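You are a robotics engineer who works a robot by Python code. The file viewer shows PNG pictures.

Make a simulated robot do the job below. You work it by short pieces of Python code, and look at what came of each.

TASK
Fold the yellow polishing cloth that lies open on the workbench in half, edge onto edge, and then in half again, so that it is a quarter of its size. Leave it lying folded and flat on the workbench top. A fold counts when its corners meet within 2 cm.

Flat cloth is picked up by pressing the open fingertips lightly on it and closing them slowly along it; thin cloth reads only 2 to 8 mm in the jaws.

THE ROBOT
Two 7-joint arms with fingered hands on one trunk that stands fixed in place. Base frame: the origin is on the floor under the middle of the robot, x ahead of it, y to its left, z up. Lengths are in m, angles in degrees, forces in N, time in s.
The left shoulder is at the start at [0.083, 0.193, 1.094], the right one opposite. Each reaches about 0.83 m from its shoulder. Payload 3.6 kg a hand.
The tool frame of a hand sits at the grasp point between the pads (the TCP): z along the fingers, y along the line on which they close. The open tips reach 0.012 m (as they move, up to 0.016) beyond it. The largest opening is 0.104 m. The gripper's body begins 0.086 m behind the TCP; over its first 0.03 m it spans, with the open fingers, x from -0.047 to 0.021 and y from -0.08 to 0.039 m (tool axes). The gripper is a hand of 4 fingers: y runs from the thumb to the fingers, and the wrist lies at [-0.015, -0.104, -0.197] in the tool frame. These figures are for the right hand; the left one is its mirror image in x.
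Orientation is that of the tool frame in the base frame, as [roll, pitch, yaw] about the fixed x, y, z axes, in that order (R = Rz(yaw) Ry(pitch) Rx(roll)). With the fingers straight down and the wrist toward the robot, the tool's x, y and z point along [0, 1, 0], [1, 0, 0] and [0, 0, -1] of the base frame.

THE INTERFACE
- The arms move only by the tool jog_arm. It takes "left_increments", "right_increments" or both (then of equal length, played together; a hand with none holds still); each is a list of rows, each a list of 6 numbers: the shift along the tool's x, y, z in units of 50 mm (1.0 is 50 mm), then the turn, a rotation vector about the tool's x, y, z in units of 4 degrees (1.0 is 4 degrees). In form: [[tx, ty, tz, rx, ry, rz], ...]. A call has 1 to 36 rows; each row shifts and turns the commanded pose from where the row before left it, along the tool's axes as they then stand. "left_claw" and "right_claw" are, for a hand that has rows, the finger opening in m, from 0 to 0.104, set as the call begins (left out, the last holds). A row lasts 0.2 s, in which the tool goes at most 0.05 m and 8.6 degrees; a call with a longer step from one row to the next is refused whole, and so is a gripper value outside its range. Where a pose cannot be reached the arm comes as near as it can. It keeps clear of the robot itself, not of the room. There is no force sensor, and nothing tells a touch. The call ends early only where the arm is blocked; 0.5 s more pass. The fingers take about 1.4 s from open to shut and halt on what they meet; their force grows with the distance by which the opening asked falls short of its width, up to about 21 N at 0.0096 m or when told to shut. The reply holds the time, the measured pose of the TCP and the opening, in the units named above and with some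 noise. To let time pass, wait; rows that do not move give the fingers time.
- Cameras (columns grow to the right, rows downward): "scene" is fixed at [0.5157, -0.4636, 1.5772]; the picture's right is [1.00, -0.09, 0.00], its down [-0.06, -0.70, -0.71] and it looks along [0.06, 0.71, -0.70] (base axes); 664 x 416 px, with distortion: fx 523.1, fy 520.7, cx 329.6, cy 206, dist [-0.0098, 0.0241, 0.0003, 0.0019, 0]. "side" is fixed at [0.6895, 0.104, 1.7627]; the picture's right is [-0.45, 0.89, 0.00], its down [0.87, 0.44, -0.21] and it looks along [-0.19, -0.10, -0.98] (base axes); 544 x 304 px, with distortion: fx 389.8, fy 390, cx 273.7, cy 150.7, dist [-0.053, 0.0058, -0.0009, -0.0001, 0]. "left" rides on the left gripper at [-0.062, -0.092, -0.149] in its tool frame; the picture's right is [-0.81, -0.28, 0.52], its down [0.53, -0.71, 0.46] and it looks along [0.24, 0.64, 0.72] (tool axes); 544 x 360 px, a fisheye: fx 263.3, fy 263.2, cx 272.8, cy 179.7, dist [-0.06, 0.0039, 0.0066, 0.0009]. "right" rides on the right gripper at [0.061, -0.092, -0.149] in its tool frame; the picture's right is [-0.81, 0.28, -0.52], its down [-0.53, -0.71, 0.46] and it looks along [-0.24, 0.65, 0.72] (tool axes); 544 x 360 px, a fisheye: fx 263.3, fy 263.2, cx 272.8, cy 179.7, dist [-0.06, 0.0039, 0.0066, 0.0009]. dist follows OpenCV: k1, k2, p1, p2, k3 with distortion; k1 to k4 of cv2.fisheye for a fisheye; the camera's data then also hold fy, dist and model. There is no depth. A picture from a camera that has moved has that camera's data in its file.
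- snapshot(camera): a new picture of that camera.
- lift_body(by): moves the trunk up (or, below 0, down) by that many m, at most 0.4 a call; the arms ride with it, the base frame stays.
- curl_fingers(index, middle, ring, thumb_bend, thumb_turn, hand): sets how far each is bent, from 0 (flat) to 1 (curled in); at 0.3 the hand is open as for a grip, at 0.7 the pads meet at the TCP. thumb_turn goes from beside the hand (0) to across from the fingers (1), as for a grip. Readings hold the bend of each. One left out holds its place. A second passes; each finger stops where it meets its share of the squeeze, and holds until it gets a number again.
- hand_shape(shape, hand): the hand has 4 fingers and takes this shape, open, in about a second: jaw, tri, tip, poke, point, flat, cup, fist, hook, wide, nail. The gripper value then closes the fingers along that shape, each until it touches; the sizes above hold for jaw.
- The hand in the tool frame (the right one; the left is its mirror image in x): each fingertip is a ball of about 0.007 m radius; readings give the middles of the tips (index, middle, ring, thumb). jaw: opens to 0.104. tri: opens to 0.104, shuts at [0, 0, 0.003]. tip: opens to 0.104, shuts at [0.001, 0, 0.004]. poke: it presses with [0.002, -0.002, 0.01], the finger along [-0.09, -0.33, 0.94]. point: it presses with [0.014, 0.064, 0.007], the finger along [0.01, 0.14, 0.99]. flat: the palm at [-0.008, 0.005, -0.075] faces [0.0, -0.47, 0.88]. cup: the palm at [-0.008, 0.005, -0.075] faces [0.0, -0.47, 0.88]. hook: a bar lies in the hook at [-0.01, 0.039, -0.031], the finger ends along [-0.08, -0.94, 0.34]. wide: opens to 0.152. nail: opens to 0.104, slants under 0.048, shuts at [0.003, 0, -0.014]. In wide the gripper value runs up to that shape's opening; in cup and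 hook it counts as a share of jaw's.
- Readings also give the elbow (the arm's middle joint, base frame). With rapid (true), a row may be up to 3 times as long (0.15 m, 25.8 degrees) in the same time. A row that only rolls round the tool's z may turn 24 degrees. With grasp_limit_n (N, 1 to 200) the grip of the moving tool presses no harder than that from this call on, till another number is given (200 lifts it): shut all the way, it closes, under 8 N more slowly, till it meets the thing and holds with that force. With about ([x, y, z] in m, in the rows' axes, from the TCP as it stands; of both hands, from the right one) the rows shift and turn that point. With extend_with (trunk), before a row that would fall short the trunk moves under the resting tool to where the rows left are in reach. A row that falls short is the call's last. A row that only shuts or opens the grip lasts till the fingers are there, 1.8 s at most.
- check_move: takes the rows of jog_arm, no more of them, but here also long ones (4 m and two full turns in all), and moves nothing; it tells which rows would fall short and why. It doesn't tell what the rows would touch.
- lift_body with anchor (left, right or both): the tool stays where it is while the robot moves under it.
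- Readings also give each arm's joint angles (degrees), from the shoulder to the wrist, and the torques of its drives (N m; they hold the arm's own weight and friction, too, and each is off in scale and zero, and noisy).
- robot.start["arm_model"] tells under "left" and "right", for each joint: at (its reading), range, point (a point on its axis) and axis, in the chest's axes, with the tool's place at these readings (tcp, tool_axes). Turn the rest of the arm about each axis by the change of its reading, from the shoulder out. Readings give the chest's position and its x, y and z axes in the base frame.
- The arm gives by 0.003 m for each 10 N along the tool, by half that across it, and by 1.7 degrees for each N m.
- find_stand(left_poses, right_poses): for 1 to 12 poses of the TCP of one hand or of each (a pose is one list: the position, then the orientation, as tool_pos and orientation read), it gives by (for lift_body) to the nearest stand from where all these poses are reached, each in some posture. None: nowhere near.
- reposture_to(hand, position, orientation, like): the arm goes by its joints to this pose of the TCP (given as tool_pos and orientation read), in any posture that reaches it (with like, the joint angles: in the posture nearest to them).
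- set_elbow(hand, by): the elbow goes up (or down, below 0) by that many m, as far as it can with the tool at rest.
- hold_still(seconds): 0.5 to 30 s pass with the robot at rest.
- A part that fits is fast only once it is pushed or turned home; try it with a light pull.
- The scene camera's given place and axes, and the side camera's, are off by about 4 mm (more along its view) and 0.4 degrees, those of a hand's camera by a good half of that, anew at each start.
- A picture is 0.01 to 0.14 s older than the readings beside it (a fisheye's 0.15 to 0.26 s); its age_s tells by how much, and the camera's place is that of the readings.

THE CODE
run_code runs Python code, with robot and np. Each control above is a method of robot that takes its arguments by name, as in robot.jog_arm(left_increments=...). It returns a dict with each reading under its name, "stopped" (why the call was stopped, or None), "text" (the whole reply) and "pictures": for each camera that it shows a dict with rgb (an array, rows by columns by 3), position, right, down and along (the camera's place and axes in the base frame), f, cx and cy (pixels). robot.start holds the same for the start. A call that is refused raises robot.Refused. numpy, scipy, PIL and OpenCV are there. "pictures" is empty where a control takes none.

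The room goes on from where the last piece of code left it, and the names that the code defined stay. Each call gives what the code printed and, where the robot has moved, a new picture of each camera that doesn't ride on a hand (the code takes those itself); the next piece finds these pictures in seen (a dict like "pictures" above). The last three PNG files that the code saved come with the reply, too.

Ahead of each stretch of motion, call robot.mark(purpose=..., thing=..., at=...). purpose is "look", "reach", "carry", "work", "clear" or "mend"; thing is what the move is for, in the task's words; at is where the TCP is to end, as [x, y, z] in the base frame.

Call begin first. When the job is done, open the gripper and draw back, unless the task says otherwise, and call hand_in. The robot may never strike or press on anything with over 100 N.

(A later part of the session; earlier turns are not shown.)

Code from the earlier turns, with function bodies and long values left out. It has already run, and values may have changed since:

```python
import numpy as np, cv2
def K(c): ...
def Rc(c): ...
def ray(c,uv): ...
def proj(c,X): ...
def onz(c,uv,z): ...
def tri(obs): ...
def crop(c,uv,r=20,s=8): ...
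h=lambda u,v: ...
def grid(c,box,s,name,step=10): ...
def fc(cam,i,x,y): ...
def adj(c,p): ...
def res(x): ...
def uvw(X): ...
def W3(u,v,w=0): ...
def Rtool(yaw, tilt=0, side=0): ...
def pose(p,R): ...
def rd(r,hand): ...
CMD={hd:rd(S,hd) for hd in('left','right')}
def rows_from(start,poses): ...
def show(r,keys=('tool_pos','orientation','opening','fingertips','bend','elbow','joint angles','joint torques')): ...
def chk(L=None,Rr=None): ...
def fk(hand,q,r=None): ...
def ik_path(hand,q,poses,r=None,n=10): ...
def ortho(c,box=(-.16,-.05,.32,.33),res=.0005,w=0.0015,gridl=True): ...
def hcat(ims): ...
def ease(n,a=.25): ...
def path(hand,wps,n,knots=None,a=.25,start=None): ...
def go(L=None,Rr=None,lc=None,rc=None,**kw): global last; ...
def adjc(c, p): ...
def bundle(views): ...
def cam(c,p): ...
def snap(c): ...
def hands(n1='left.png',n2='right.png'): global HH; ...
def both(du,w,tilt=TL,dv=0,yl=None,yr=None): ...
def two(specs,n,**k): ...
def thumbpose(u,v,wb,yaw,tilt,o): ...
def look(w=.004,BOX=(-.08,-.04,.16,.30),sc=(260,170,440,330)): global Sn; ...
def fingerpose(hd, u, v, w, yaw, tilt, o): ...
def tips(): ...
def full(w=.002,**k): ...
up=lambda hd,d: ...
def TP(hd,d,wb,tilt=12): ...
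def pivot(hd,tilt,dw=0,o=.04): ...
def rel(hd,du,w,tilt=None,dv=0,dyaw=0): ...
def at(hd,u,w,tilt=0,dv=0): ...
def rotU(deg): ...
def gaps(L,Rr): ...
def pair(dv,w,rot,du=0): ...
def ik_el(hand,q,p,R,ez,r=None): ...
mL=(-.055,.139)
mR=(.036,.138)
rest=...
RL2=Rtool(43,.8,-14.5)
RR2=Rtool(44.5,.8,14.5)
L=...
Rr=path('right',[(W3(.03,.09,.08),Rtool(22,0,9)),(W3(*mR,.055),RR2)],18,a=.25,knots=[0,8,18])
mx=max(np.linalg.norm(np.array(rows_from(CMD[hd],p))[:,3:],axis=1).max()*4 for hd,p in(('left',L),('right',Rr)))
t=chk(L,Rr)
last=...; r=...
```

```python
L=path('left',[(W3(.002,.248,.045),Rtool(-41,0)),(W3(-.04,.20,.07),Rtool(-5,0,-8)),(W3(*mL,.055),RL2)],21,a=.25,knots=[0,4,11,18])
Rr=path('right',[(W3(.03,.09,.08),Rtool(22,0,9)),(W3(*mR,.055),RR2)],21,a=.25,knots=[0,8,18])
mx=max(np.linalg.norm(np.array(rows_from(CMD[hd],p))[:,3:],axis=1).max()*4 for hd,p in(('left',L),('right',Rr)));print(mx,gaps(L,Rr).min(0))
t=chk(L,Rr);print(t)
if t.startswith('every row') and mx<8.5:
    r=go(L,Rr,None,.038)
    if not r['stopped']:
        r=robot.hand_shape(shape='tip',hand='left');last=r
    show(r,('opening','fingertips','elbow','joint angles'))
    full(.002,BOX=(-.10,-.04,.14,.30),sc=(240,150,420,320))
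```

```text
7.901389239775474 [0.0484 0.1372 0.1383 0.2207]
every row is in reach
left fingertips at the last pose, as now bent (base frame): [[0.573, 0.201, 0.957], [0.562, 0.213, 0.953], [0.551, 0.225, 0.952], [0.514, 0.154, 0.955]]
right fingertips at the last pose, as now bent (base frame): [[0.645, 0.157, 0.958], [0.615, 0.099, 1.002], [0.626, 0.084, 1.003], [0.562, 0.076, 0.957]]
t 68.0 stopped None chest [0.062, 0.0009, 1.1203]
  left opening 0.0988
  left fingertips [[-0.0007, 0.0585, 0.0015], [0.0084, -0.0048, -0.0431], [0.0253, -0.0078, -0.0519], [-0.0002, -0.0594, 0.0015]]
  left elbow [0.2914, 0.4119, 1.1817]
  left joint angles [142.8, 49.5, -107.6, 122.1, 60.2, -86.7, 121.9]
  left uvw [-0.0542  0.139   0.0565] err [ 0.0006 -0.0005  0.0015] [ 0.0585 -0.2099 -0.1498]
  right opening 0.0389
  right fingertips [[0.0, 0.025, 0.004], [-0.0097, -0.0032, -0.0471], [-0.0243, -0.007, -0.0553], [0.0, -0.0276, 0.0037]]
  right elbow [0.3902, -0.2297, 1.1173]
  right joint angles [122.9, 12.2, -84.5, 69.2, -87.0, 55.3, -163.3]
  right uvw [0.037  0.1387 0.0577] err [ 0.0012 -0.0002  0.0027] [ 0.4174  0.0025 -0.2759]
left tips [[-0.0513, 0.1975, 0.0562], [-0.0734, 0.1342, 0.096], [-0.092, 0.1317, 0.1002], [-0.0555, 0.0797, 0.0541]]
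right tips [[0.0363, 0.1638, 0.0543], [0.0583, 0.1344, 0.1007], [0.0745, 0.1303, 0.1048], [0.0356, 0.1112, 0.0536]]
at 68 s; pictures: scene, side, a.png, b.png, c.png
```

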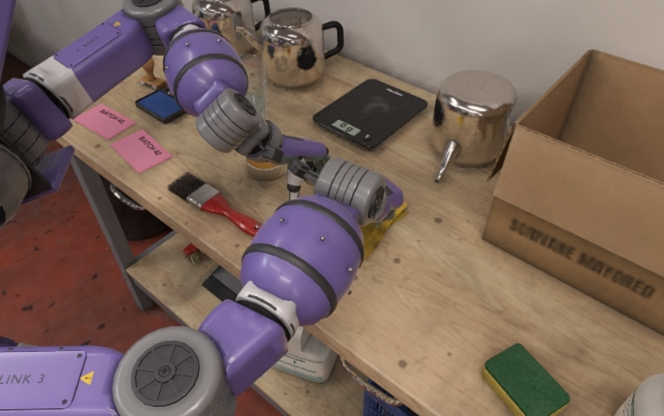

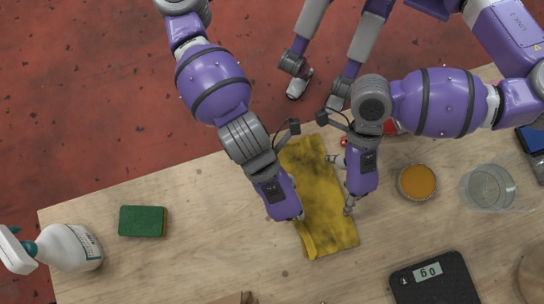

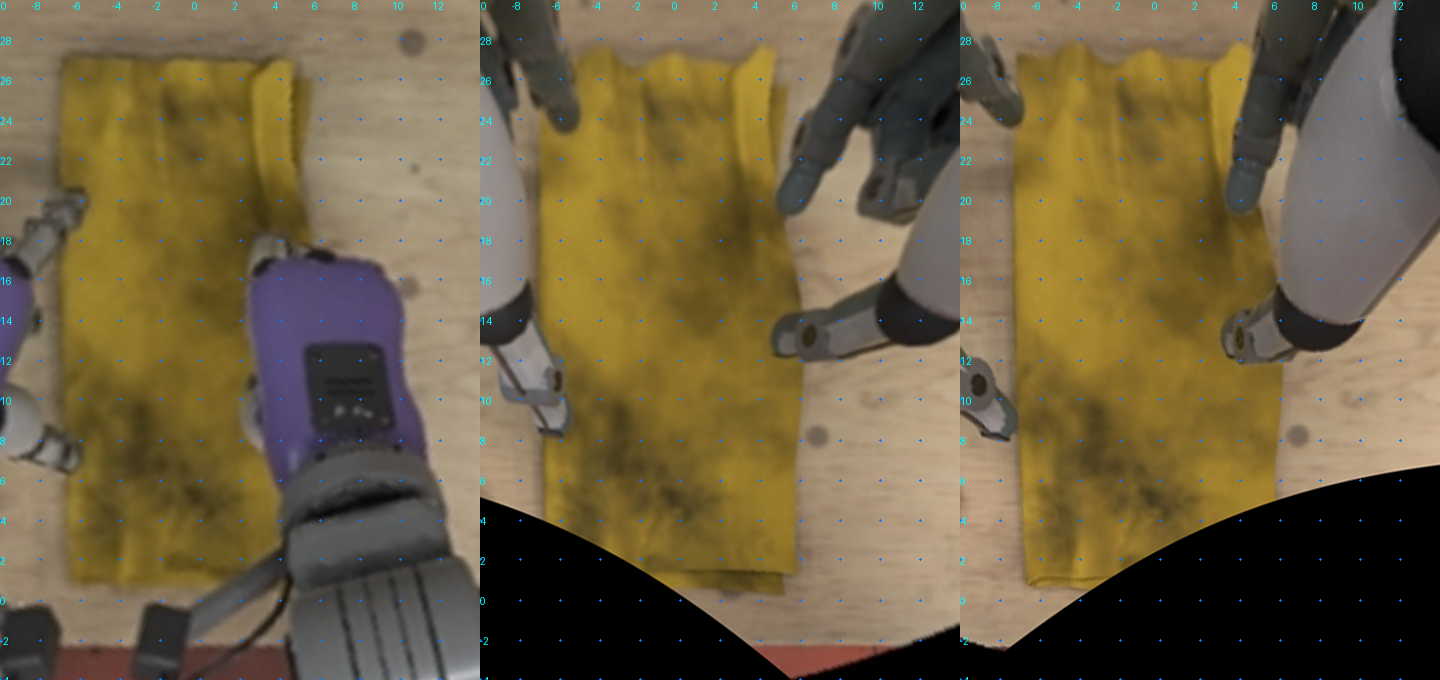

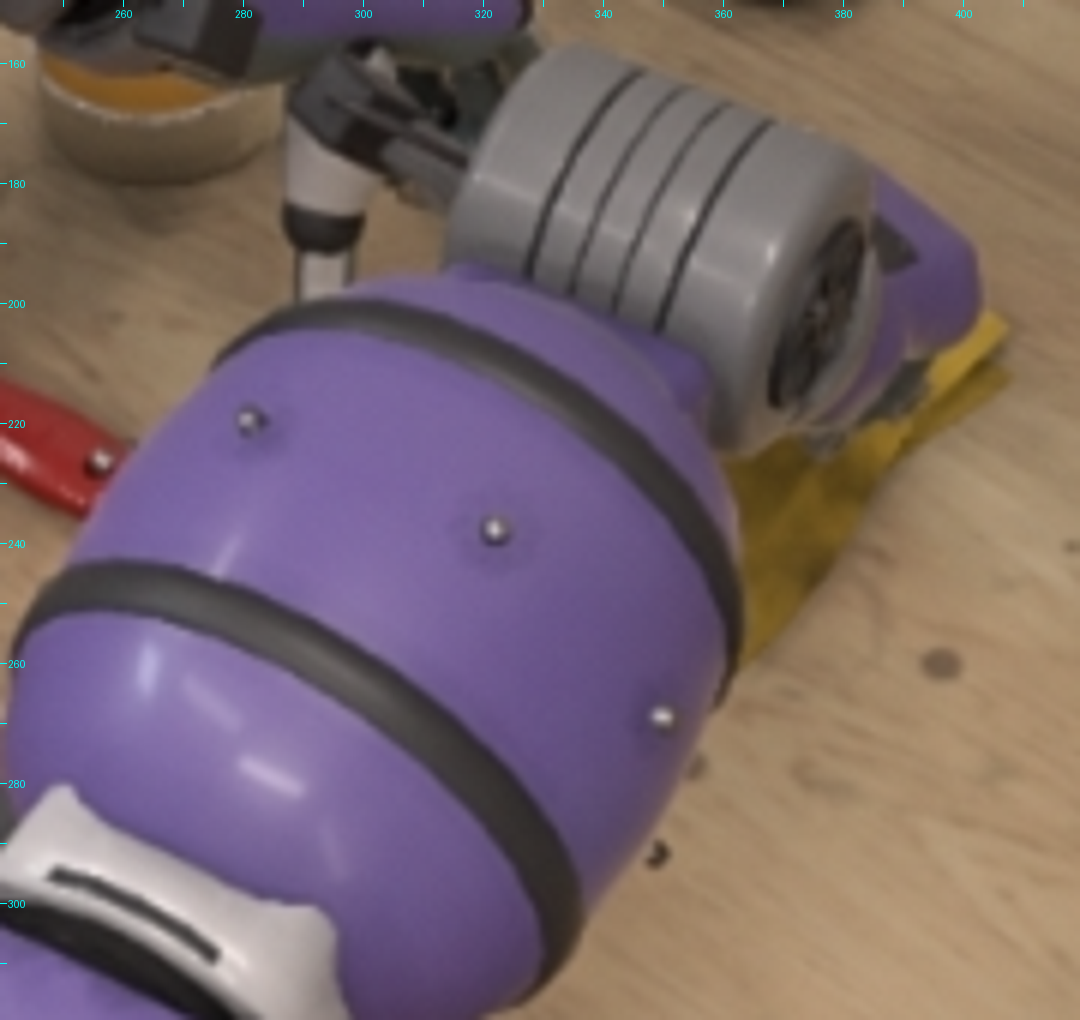

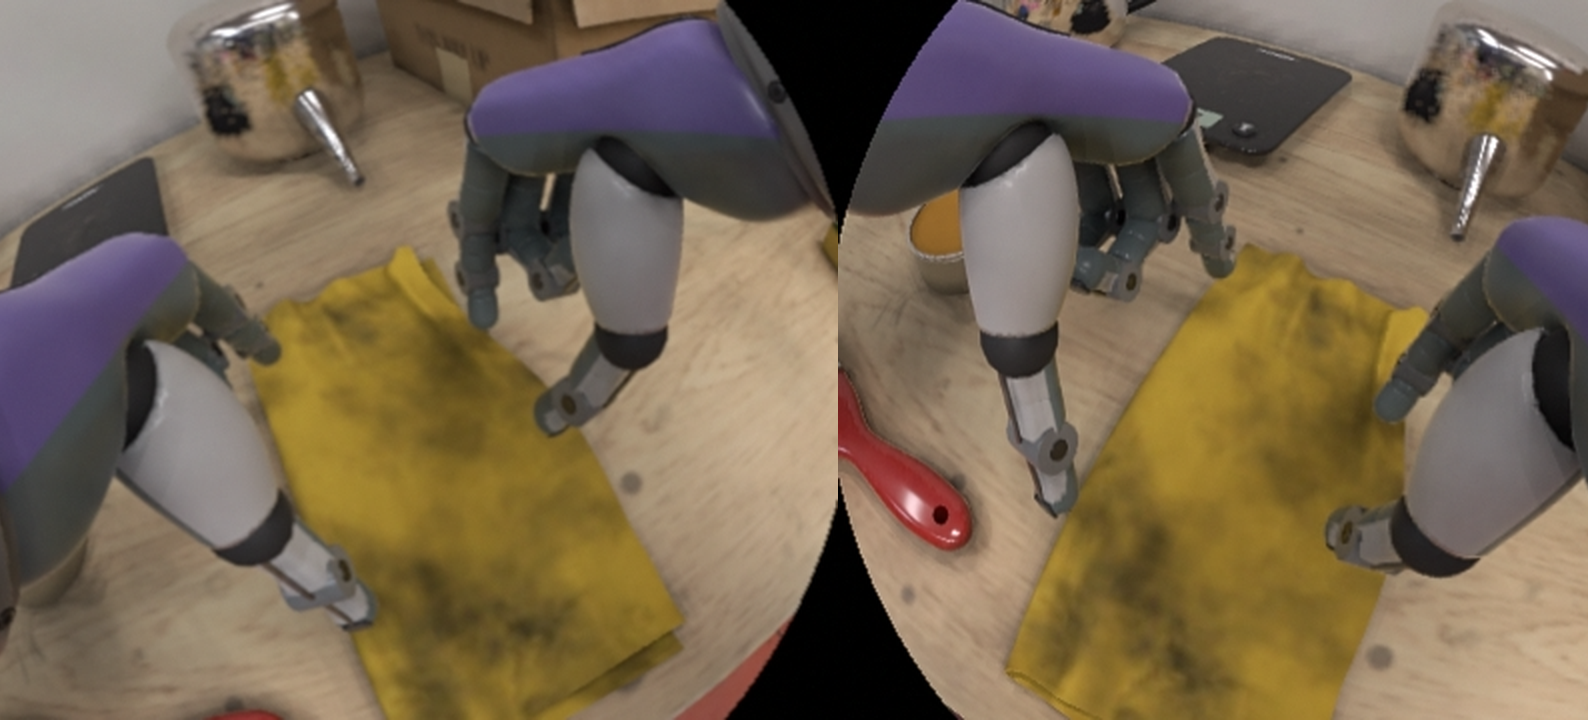

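```python
mL=(-.055,.1395);mR=(.035,.138)
r=go(path('left',[(W3(*mL,.02),RL2)],6,a=.35),path('right',[(W3(*mR,.02),RR2)],6,a=.35),.039,None);show(r,('opening','joint torques'));tips()
def tipw(hd):
    p,R=rd(last,hd);return uvw(np.array(last[hd+'_fingertips'])@R.T+p)[[0,3]]
tg={}
for hd,Rm in(('left',RL2),('right',RR2)):
    t=tipw(hd);dt=np.degrees((t[1,2]-t[0,2])/.053)   # >0: index lower, so swing the fingers forward
    tg[hd]=(CMD[hd][0]+[0,0,.0068-t[:,2].mean()],rotU(np.clip(dt*.7,-1.5,1.5))@Rm);print(hd,dt,uvw(tg[hd][0]))
r=go(path('left',[tg['left']],4,a=.45),path('right',[tg['right']],4,a=.45));show(r,('opening','joint torques'));tips()
full(.002,BOX=(-.10,-.04,.14,.30),sc=(240,150,420,320))
```

```text
t 69.8 stopped None chest [0.0626, 0.0005, 1.1224]
  left opening 0.0381
  left joint torques [16.2, -0.63, 5.53, -0.7, -0.43, 0.03, 0.24]
  left uvw [-0.0553  0.1398  0.021 ] err [0.     0.0004 0.001 ] [ 0.0585 -0.2099 -0.1498]
  right opening 0.0389
  right joint torques [18.07, -0.22, 7.28, 0.13, 0.06, -0.63, -0.03]
  right uvw [0.0335 0.1374 0.0225] err [-0.0015  0.0007  0.0025] [ 0.4174  0.0025 -0.2759]
left tips [[-0.0541, 0.1665, 0.0177], [-0.0756, 0.136, 0.0639], [-0.0937, 0.1342, 0.0672], [-0.0546, 0.1132, 0.0179]]
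right tips [[0.0328, 0.1625, 0.0191], [0.0548, 0.1331, 0.0655], [0.071, 0.129, 0.0696], [0.0321, 0.1099, 0.0184]]
left 0.24515093644129213 [-0.055   0.1395  0.009 ]
right -0.741916179532741 [0.035 0.138 0.008]
t 71.0 stopped None chest [0.0625, 0.0005, 1.1224]
  left opening 0.0383
  left joint torques [14.64, -0.33, 4.86, -0.64, -0.22, 0.07, 0.12]
  left uvw [-0.0525  0.1395  0.0109] err [ 0.0017 -0.0018  0.0019] [-0.2014 -0.0854 -0.0751]
  right opening 0.0389
  right joint torques [17.51, -0.14, 6.68, 0.33, 0.04, -0.61, 0.0]
  right uvw [0.0342 0.14   0.0116] err [0.0009 0.002  0.0036] [ 0.1624 -0.1613 -0.3249]
left tips [[-0.0503, 0.1658, 0.0071], [-0.0729, 0.1357, 0.0538], [-0.091, 0.1339, 0.057], [-0.0518, 0.1129, 0.0079]]
right tips [[0.0336, 0.1651, 0.0079], [0.0554, 0.1362, 0.0547], [0.0715, 0.1321, 0.059], [0.0329, 0.1125, 0.0078]]
left tips [[-0.0503, 0.1658, 0.0071], [-0.0729, 0.1357, 0.0538], [-0.091, 0.1339, 0.057], [-0.0518, 0.1129, 0.0079]]
right tips [[0.0336, 0.1651, 0.0079], [0.0554, 0.1362, 0.0547], [0.0715, 0.1321, 0.059], [0.0329, 0.1125, 0.0078]]
at 71 s; pictures: scene, side, a.png, b.png, c.png
```

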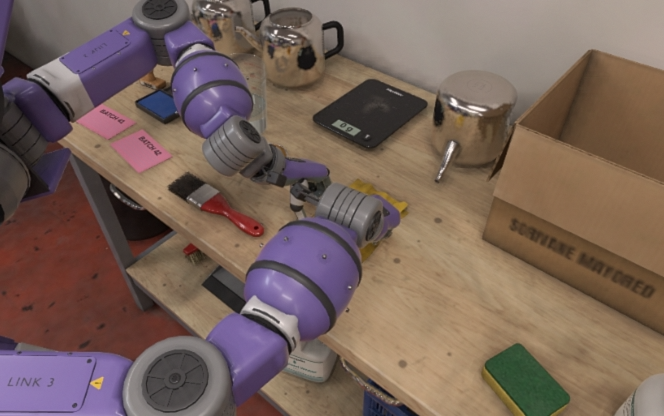

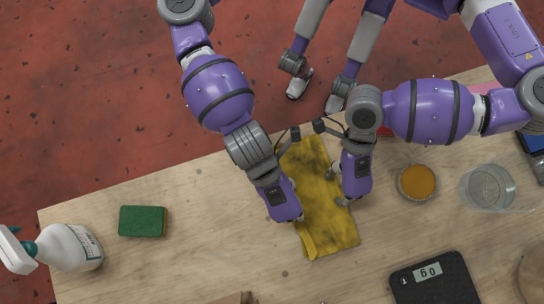

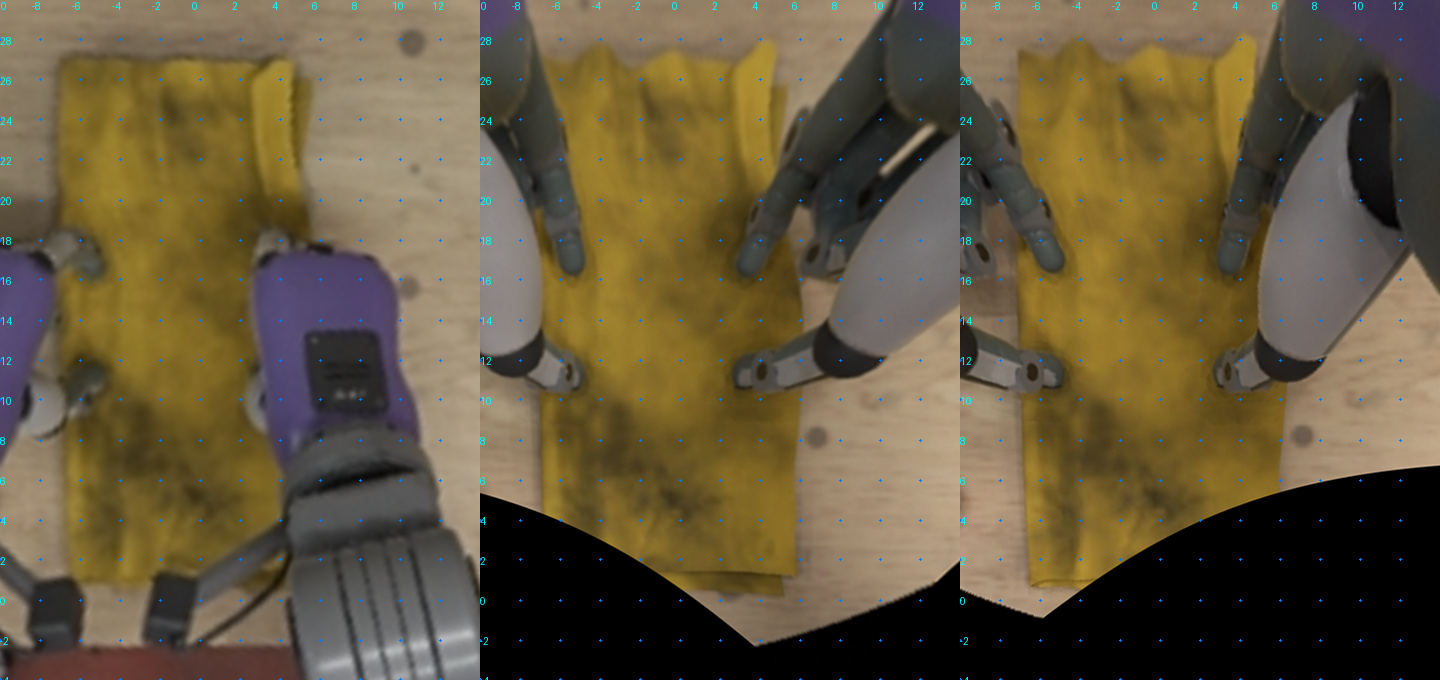

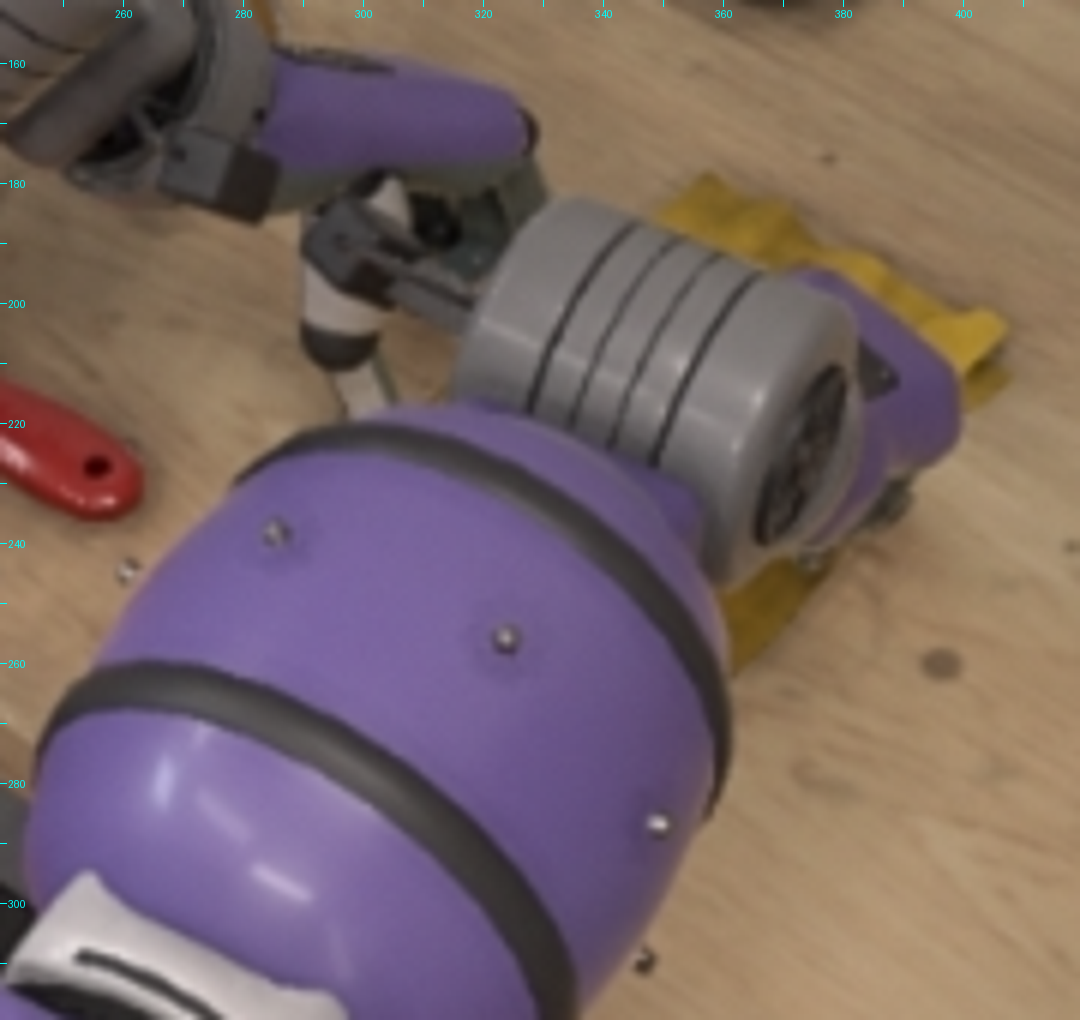

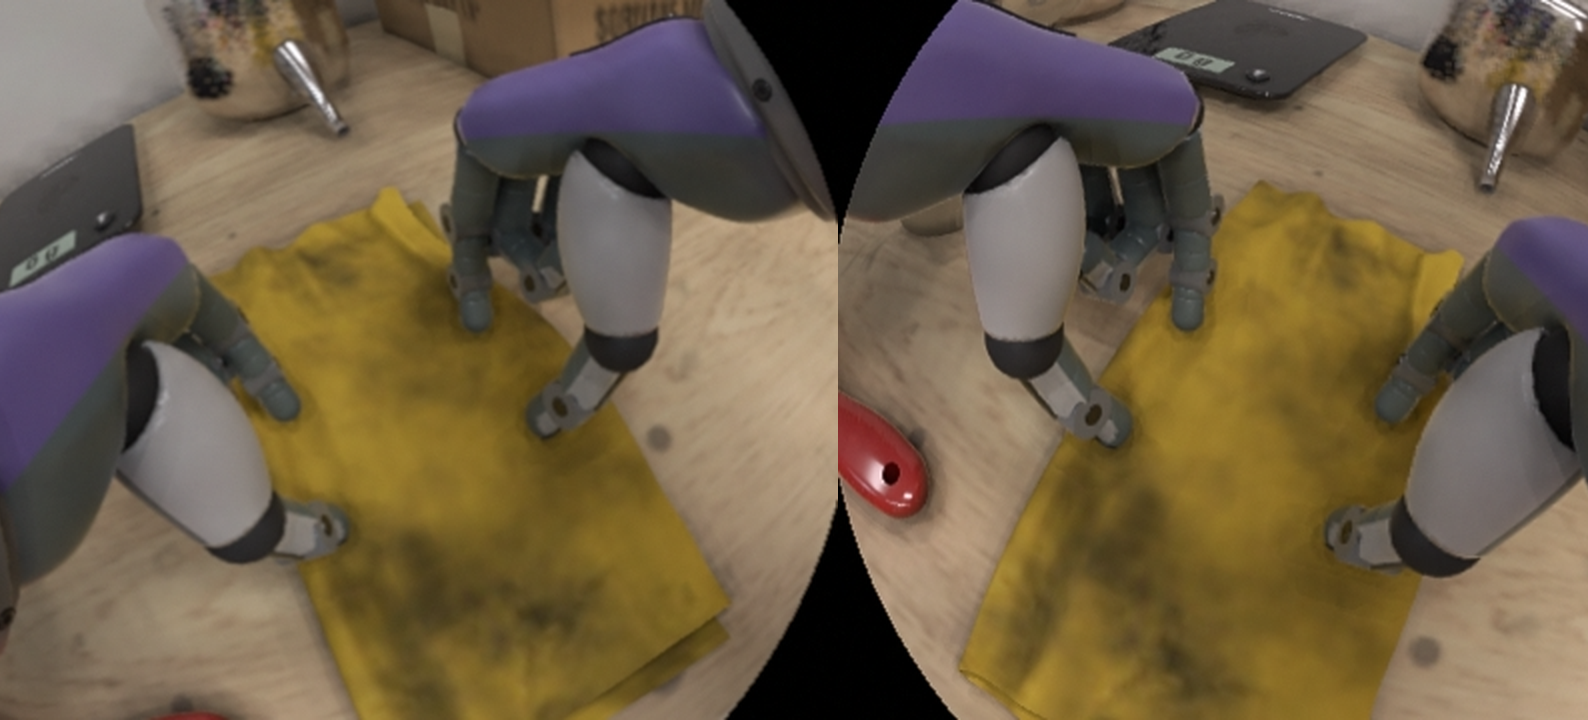

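```python
r=go([up('left',-.0004)],[up('right',-.0009)])
r=go([CMD['left']]*10,[CMD['right']]*10,0.,0.,grasp_limit_n=7.5);show(r,('opening','fingertips','joint torques'))
full(.002,BOX=(-.10,-.04,.14,.30),sc=(240,150,420,320))
```

```text
t 74.2 stopped None chest [0.0623, 0.0004, 1.1224]
  left opening 0.0113
  left fingertips [[-0.0024, 0.0084, 0.0028], [0.0088, -0.0025, -0.0597], [0.0246, -0.0037, -0.0666], [-0.0009, -0.0082, 0.0019]]
  left joint torques [15.87, -0.88, 5.25, -0.74, -0.37, 0.03, 0.24]
  left uvw [-0.0539  0.139   0.0094] err [ 0.0004 -0.0012  0.0008] [-0.0624 -0.0881 -0.1499]
  right opening 0.0
  right fingertips [[0.0008, 0.0054, 0.0051], [-0.0084, -0.0038, -0.051], [-0.0246, -0.0068, -0.0591], [-0.0001, -0.0101, 0.0047]]
  right joint torques [15.71, -0.66, 5.54, 0.21, -0.29, -0.35, -0.1]
  right uvw [0.0341 0.1398 0.0121] err [0.0006 0.0019 0.005 ] [ 0.3015 -0.1609 -0.3502]
left tips [[-0.0506, 0.1473, 0.0074], [-0.0775, 0.1363, 0.0649], [-0.0946, 0.1356, 0.0676], [-0.0528, 0.1308, 0.0077]]
right tips [[0.0321, 0.1452, 0.0074], [0.055, 0.1351, 0.0593], [0.0727, 0.1318, 0.063], [0.0328, 0.1297, 0.0074]]
at 74 s; pictures: scene, side, a.png, b.png, c.png
```

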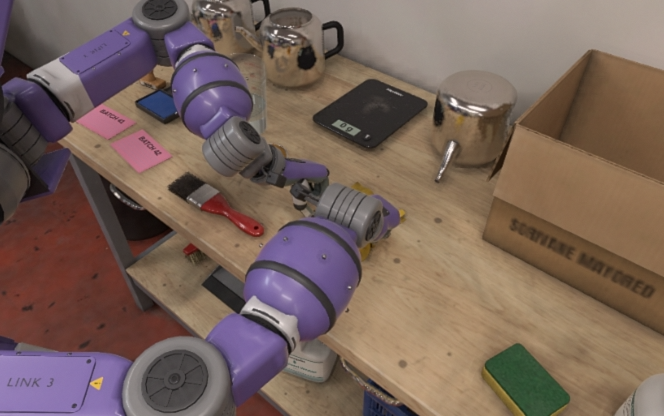

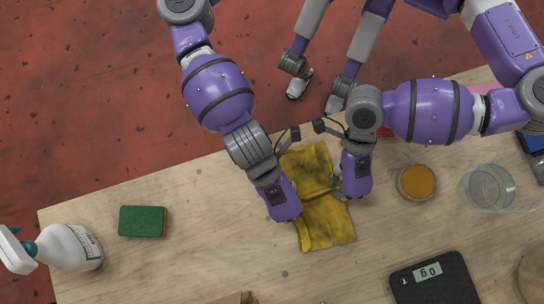

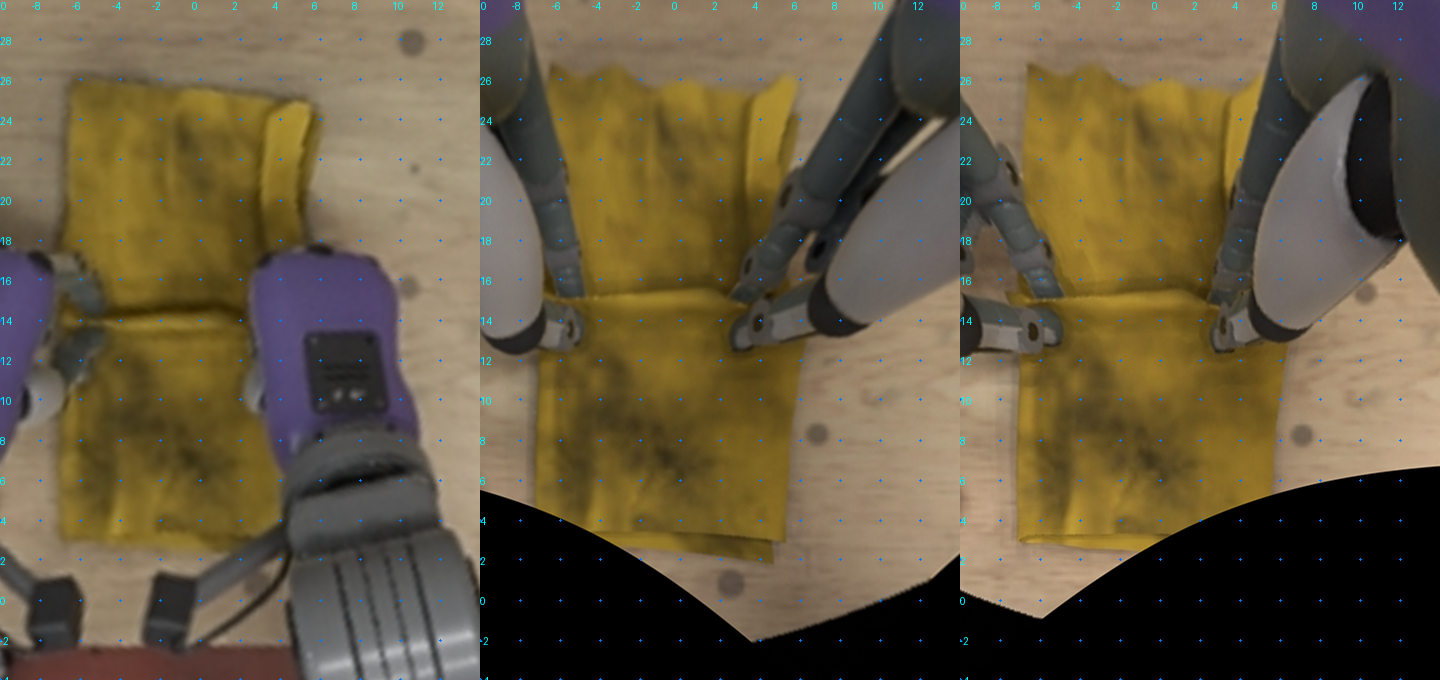

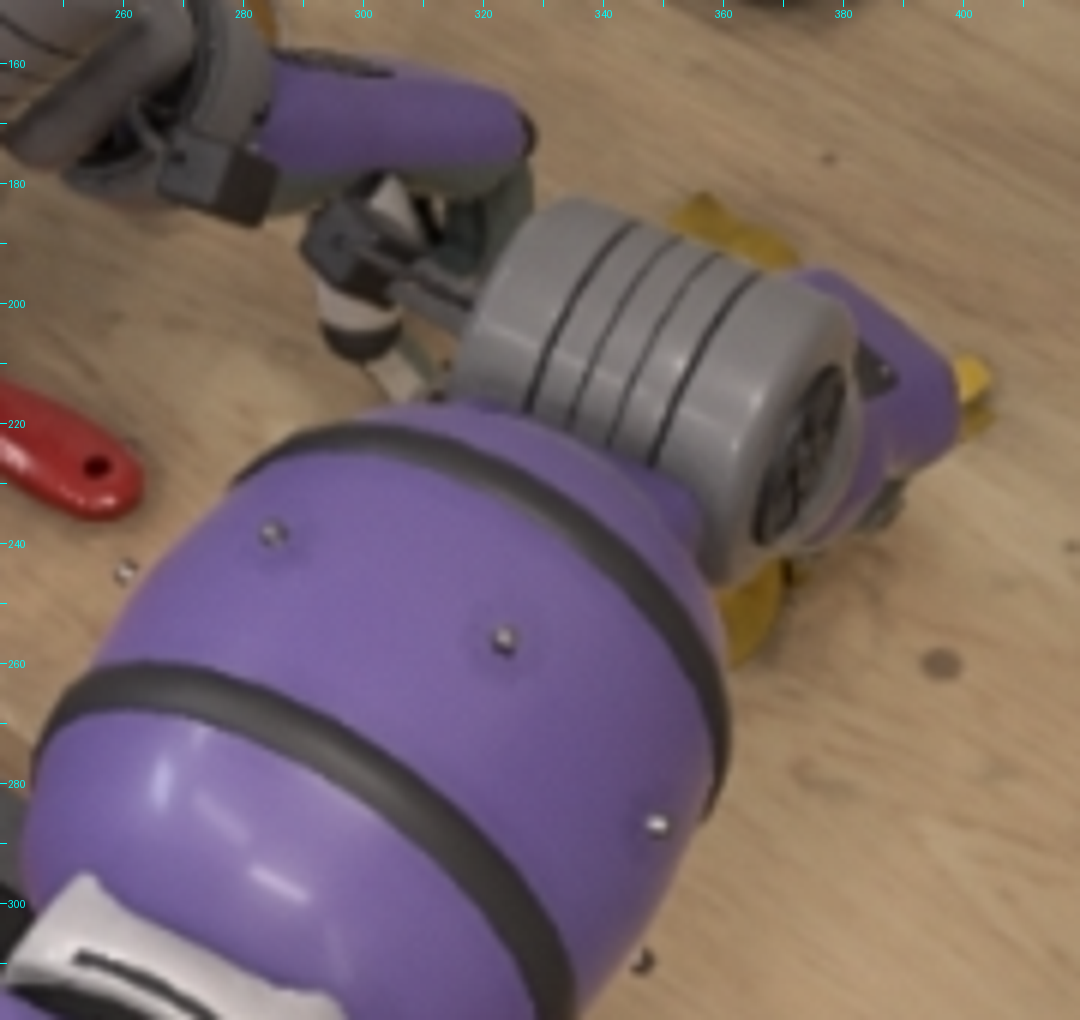

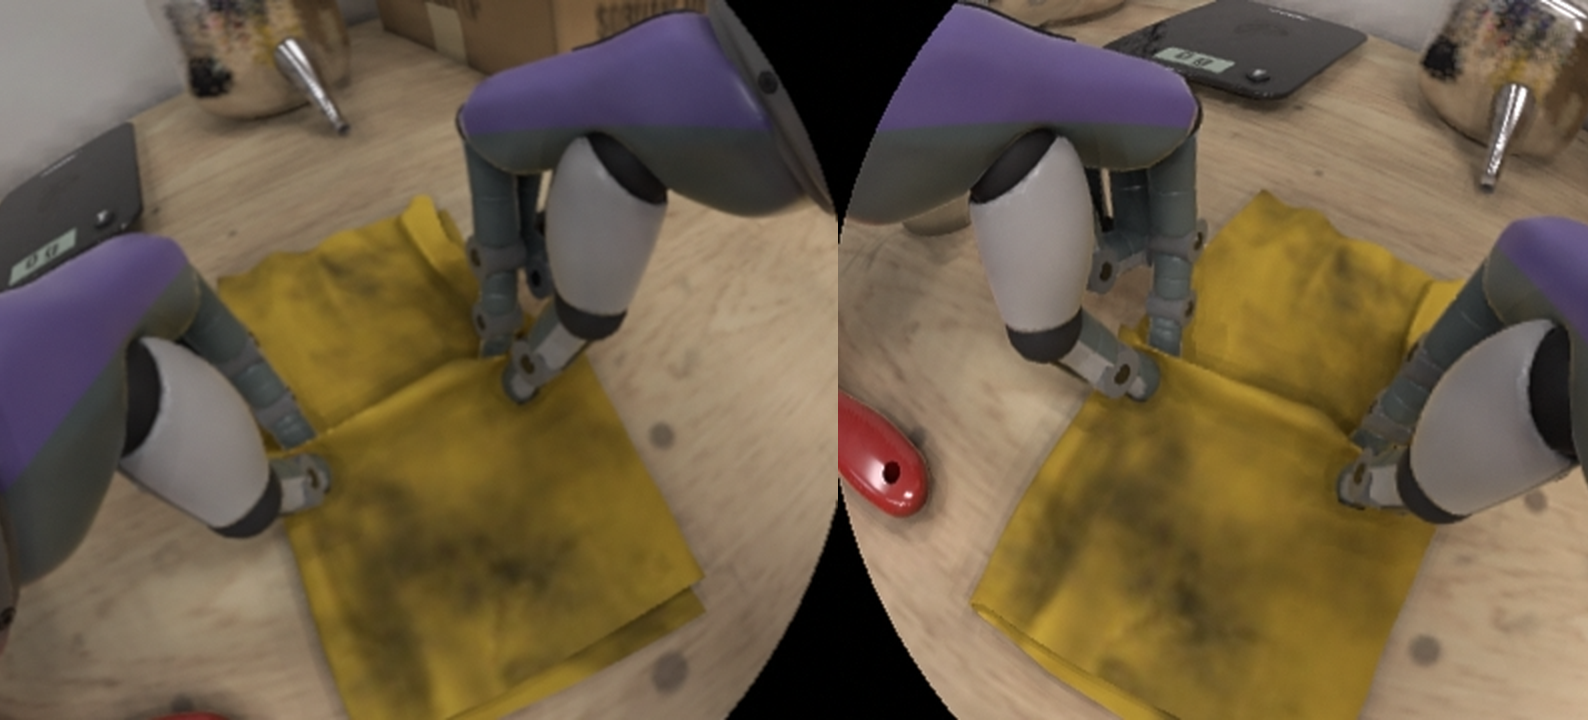

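```python
robot.mark(purpose='mend',thing='centre the left pinch on the middle line of the yellow polishing cloth',at=[float(x) for x in W3(-.055,.1415,.009)])
c0=uvw(CMD['left'][0]);Rl=CMD['left'][1];print(c0)
r=go([(W3(c0[0],c0[1]+.001,c0[2]+.003),Rl)]+[(W3(c0[0],c0[1]+.002,c0[2]+.004),rotU(-1.5)@Rl)]*2,None,.024);show(r,('opening','fingertips','joint torques'));tips()
full(.002,BOX=(-.10,-.04,.14,.30),sc=(240,150,420,320))
```

```text
[-0.055   0.1395  0.0086]
t 75.3 stopped None chest [0.0624, 0.0004, 1.1224]
  left opening 0.0251
  left fingertips [[0.0007, 0.0194, 0.0035], [0.009, -0.0043, -0.0463], [0.0244, -0.0074, -0.0553], [0.0003, -0.0212, 0.0031]]
  left joint torques [16.05, -0.61, 5.42, -0.6, -0.48, 0.08, 0.3]
  left uvw [-0.0548  0.1421  0.0139] err [0.0006 0.0003 0.0013] [-0.0034 -0.2313 -0.1006]
  right opening 0.0
  right fingertips [[0.0034, 0.0051, 0.0042], [-0.0088, -0.0019, -0.0588], [-0.0251, -0.0044, -0.0656], [0.0008, -0.0101, 0.0036]]
  right joint torques [15.92, -0.66, 5.57, 0.0, -0.03, -0.27, -0.12]
  right uvw [0.0344 0.1398 0.0119] err [0.0009 0.0017 0.0048] [ 0.2975 -0.3001 -0.375 ]
left tips [[-0.054, 0.1615, 0.0102], [-0.0754, 0.1388, 0.0564], [-0.0926, 0.1362, 0.0612], [-0.055, 0.1209, 0.011]]
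right tips [[0.0302, 0.145, 0.0087], [0.0576, 0.1369, 0.0666], [0.0751, 0.1341, 0.0691], [0.0326, 0.1298, 0.0085]]
left tips [[-0.054, 0.1615, 0.0102], [-0.0754, 0.1388, 0.0564], [-0.0926, 0.1362, 0.0612], [-0.055, 0.1209, 0.011]]
right tips [[0.0302, 0.145, 0.0087], [0.0576, 0.1369, 0.0666], [0.0751, 0.1341, 0.0691], [0.0326, 0.1298, 0.0085]]
at 75 s; pictures: scene, side, a.png, b.png, c.png
```

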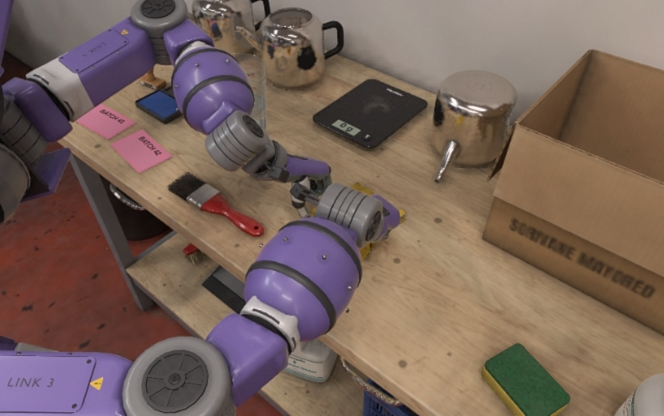

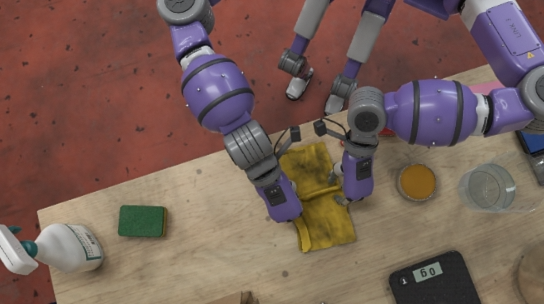

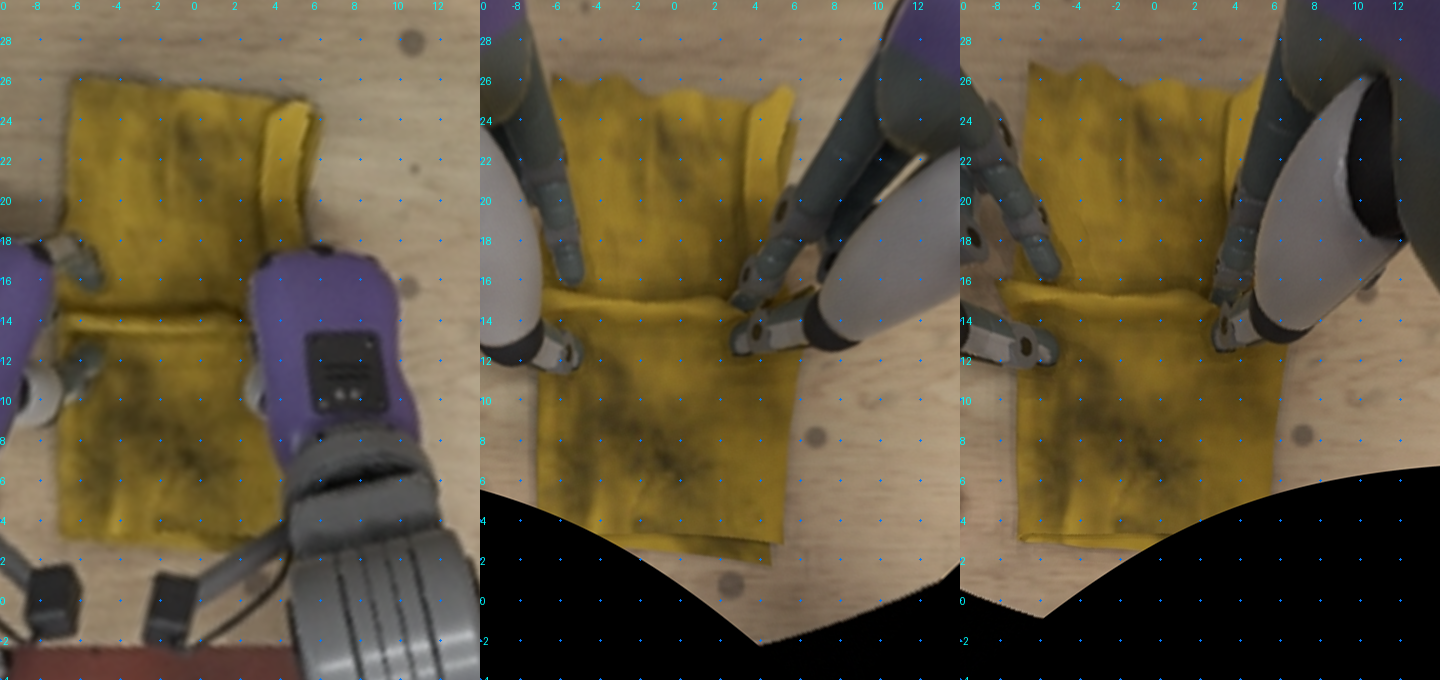

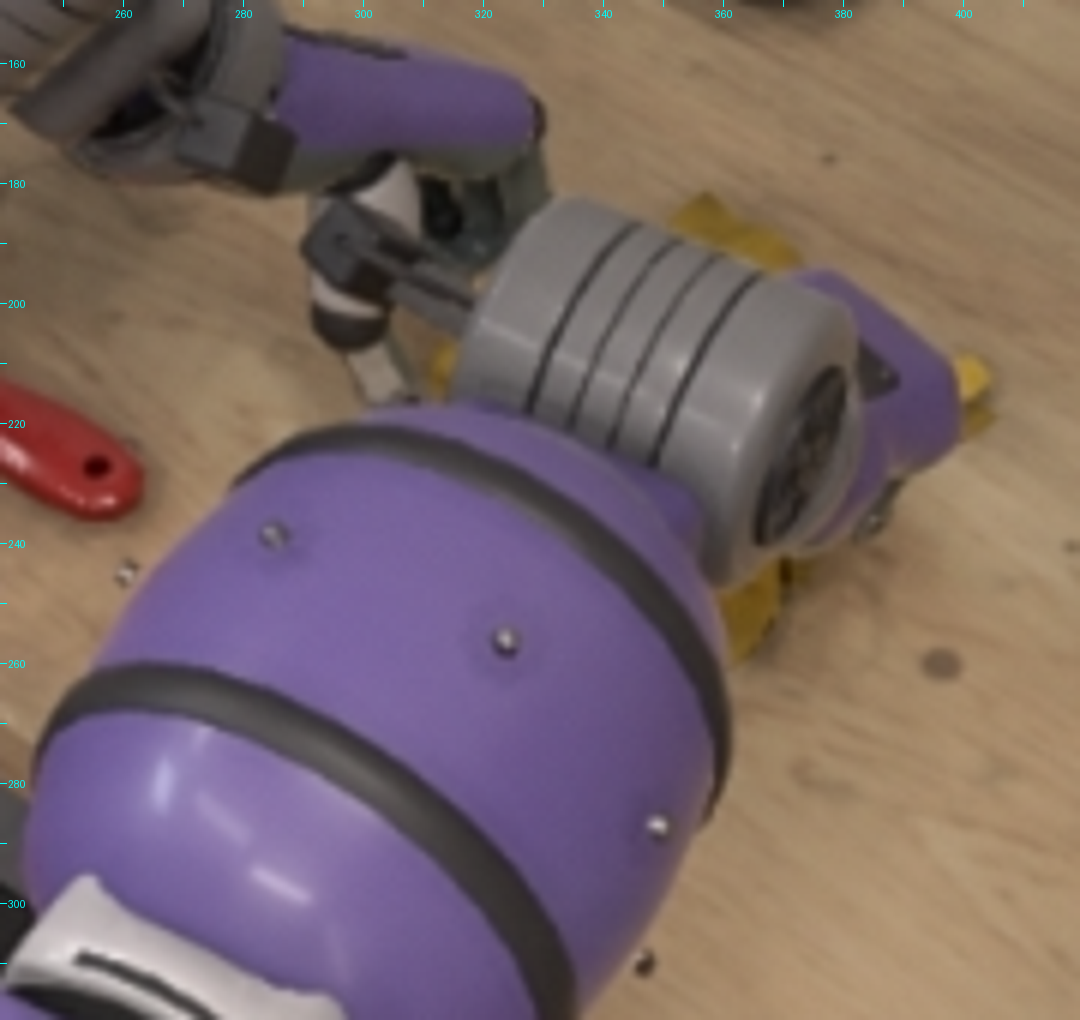

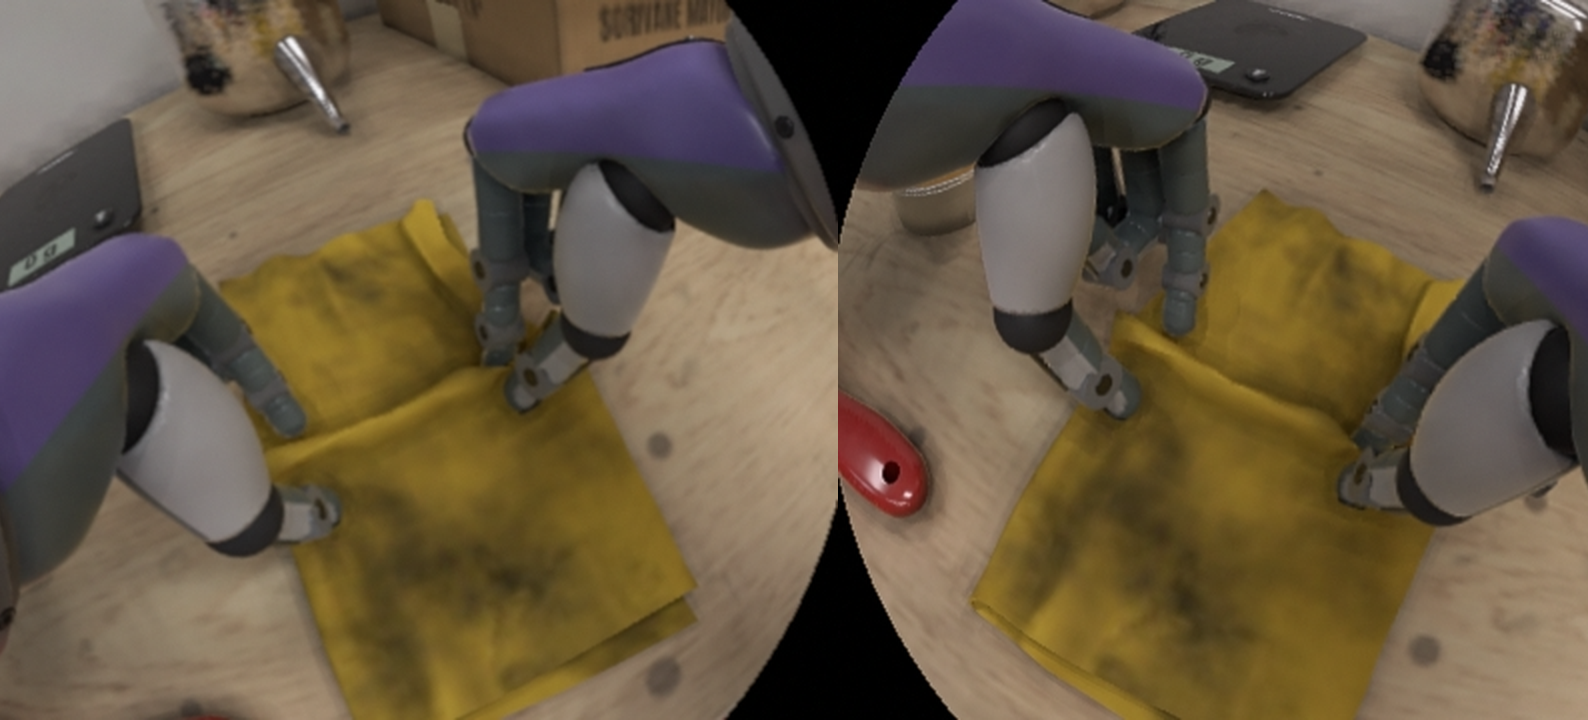

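```python
Rl2=rotU(-3.2)@Rl
r=go([(W3(c0[0],.1397,c0[2]+.003),rotU(-2.5)@Rl),(W3(c0[0],.1397,c0[2]+.0015),Rl2),(W3(c0[0],.1397,c0[2]+.0002),Rl2)],None,.021);show(r,('opening','joint torques'));tips()
r=go([(W3(c0[0],.1397,c0[2]-d),Rl2) for d in(0,.0003,.0006,.0008,.0008,.0008,.0008)],None,0.);show(r,('opening','fingertips','joint torques'))
full(.002,BOX=(-.10,-.04,.14,.30),sc=(240,150,420,320))
```

```text
t 76.4 stopped None chest [0.0624, 0.0004, 1.1224]
  left opening 0.0184
  left joint torques [15.69, -0.65, 5.46, -0.63, -0.44, 0.08, 0.29]
  left uvw [-0.0544  0.139   0.0107] err [-0.     -0.0009  0.0019] [-0.1478 -0.3123 -0.0529]
  right opening 0.0
  right joint torques [15.72, -0.73, 5.52, 0.1, -0.01, -0.26, -0.1]
  right uvw [0.0344 0.1398 0.0119] err [0.0009 0.0017 0.0048] [ 0.2975 -0.3001 -0.375 ]
left tips [[-0.0533, 0.1484, 0.0084], [-0.0758, 0.1377, 0.0597], [-0.0939, 0.1355, 0.0626], [-0.0538, 0.1258, 0.0105]]
right tips [[0.0302, 0.145, 0.0087], [0.0576, 0.1369, 0.0666], [0.0751, 0.1341, 0.0691], [0.0326, 0.1298, 0.0085]]
t 78.3 stopped None chest [0.0623, 0.0004, 1.1224]
  left opening 0.0079
  left fingertips [[-0.0014, 0.0055, 0.0033], [0.0084, -0.0034, -0.0587], [0.0261, -0.0038, -0.0653], [-0.0008, -0.0102, 0.0016]]
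  left joint torques [15.83, -0.77, 5.34, -0.64, -0.31, 0.1, 0.22]
  left uvw [-0.0546  0.1386  0.0103] err [-0.0005 -0.001   0.0025] [-0.1478 -0.3123 -0.0529]
  right opening 0.0
  right fingertips [[0.0034, 0.0051, 0.0042], [-0.0088, -0.0019, -0.0588], [-0.0251, -0.0044, -0.0656], [0.0008, -0.0101, 0.0036]]
  right joint torques [15.87, -0.73, 5.56, 0.15, -0.01, -0.3, -0.1]
  right uvw [0.0344 0.1398 0.0119] err [0.0009 0.0017 0.0048] [ 0.2975 -0.3001 -0.375 ]
left tips [[-0.0523, 0.1439, 0.0073], [-0.0779, 0.1379, 0.065], [-0.0967, 0.1382, 0.0668], [-0.0538, 0.1283, 0.0093]]
right tips [[0.0302, 0.145, 0.0087], [0.0576, 0.1369, 0.0666], [0.0751, 0.1341, 0.0691], [0.0326, 0.1298, 0.0085]]
at 78 s; pictures: scene, side, a.png, b.png, c.png
```

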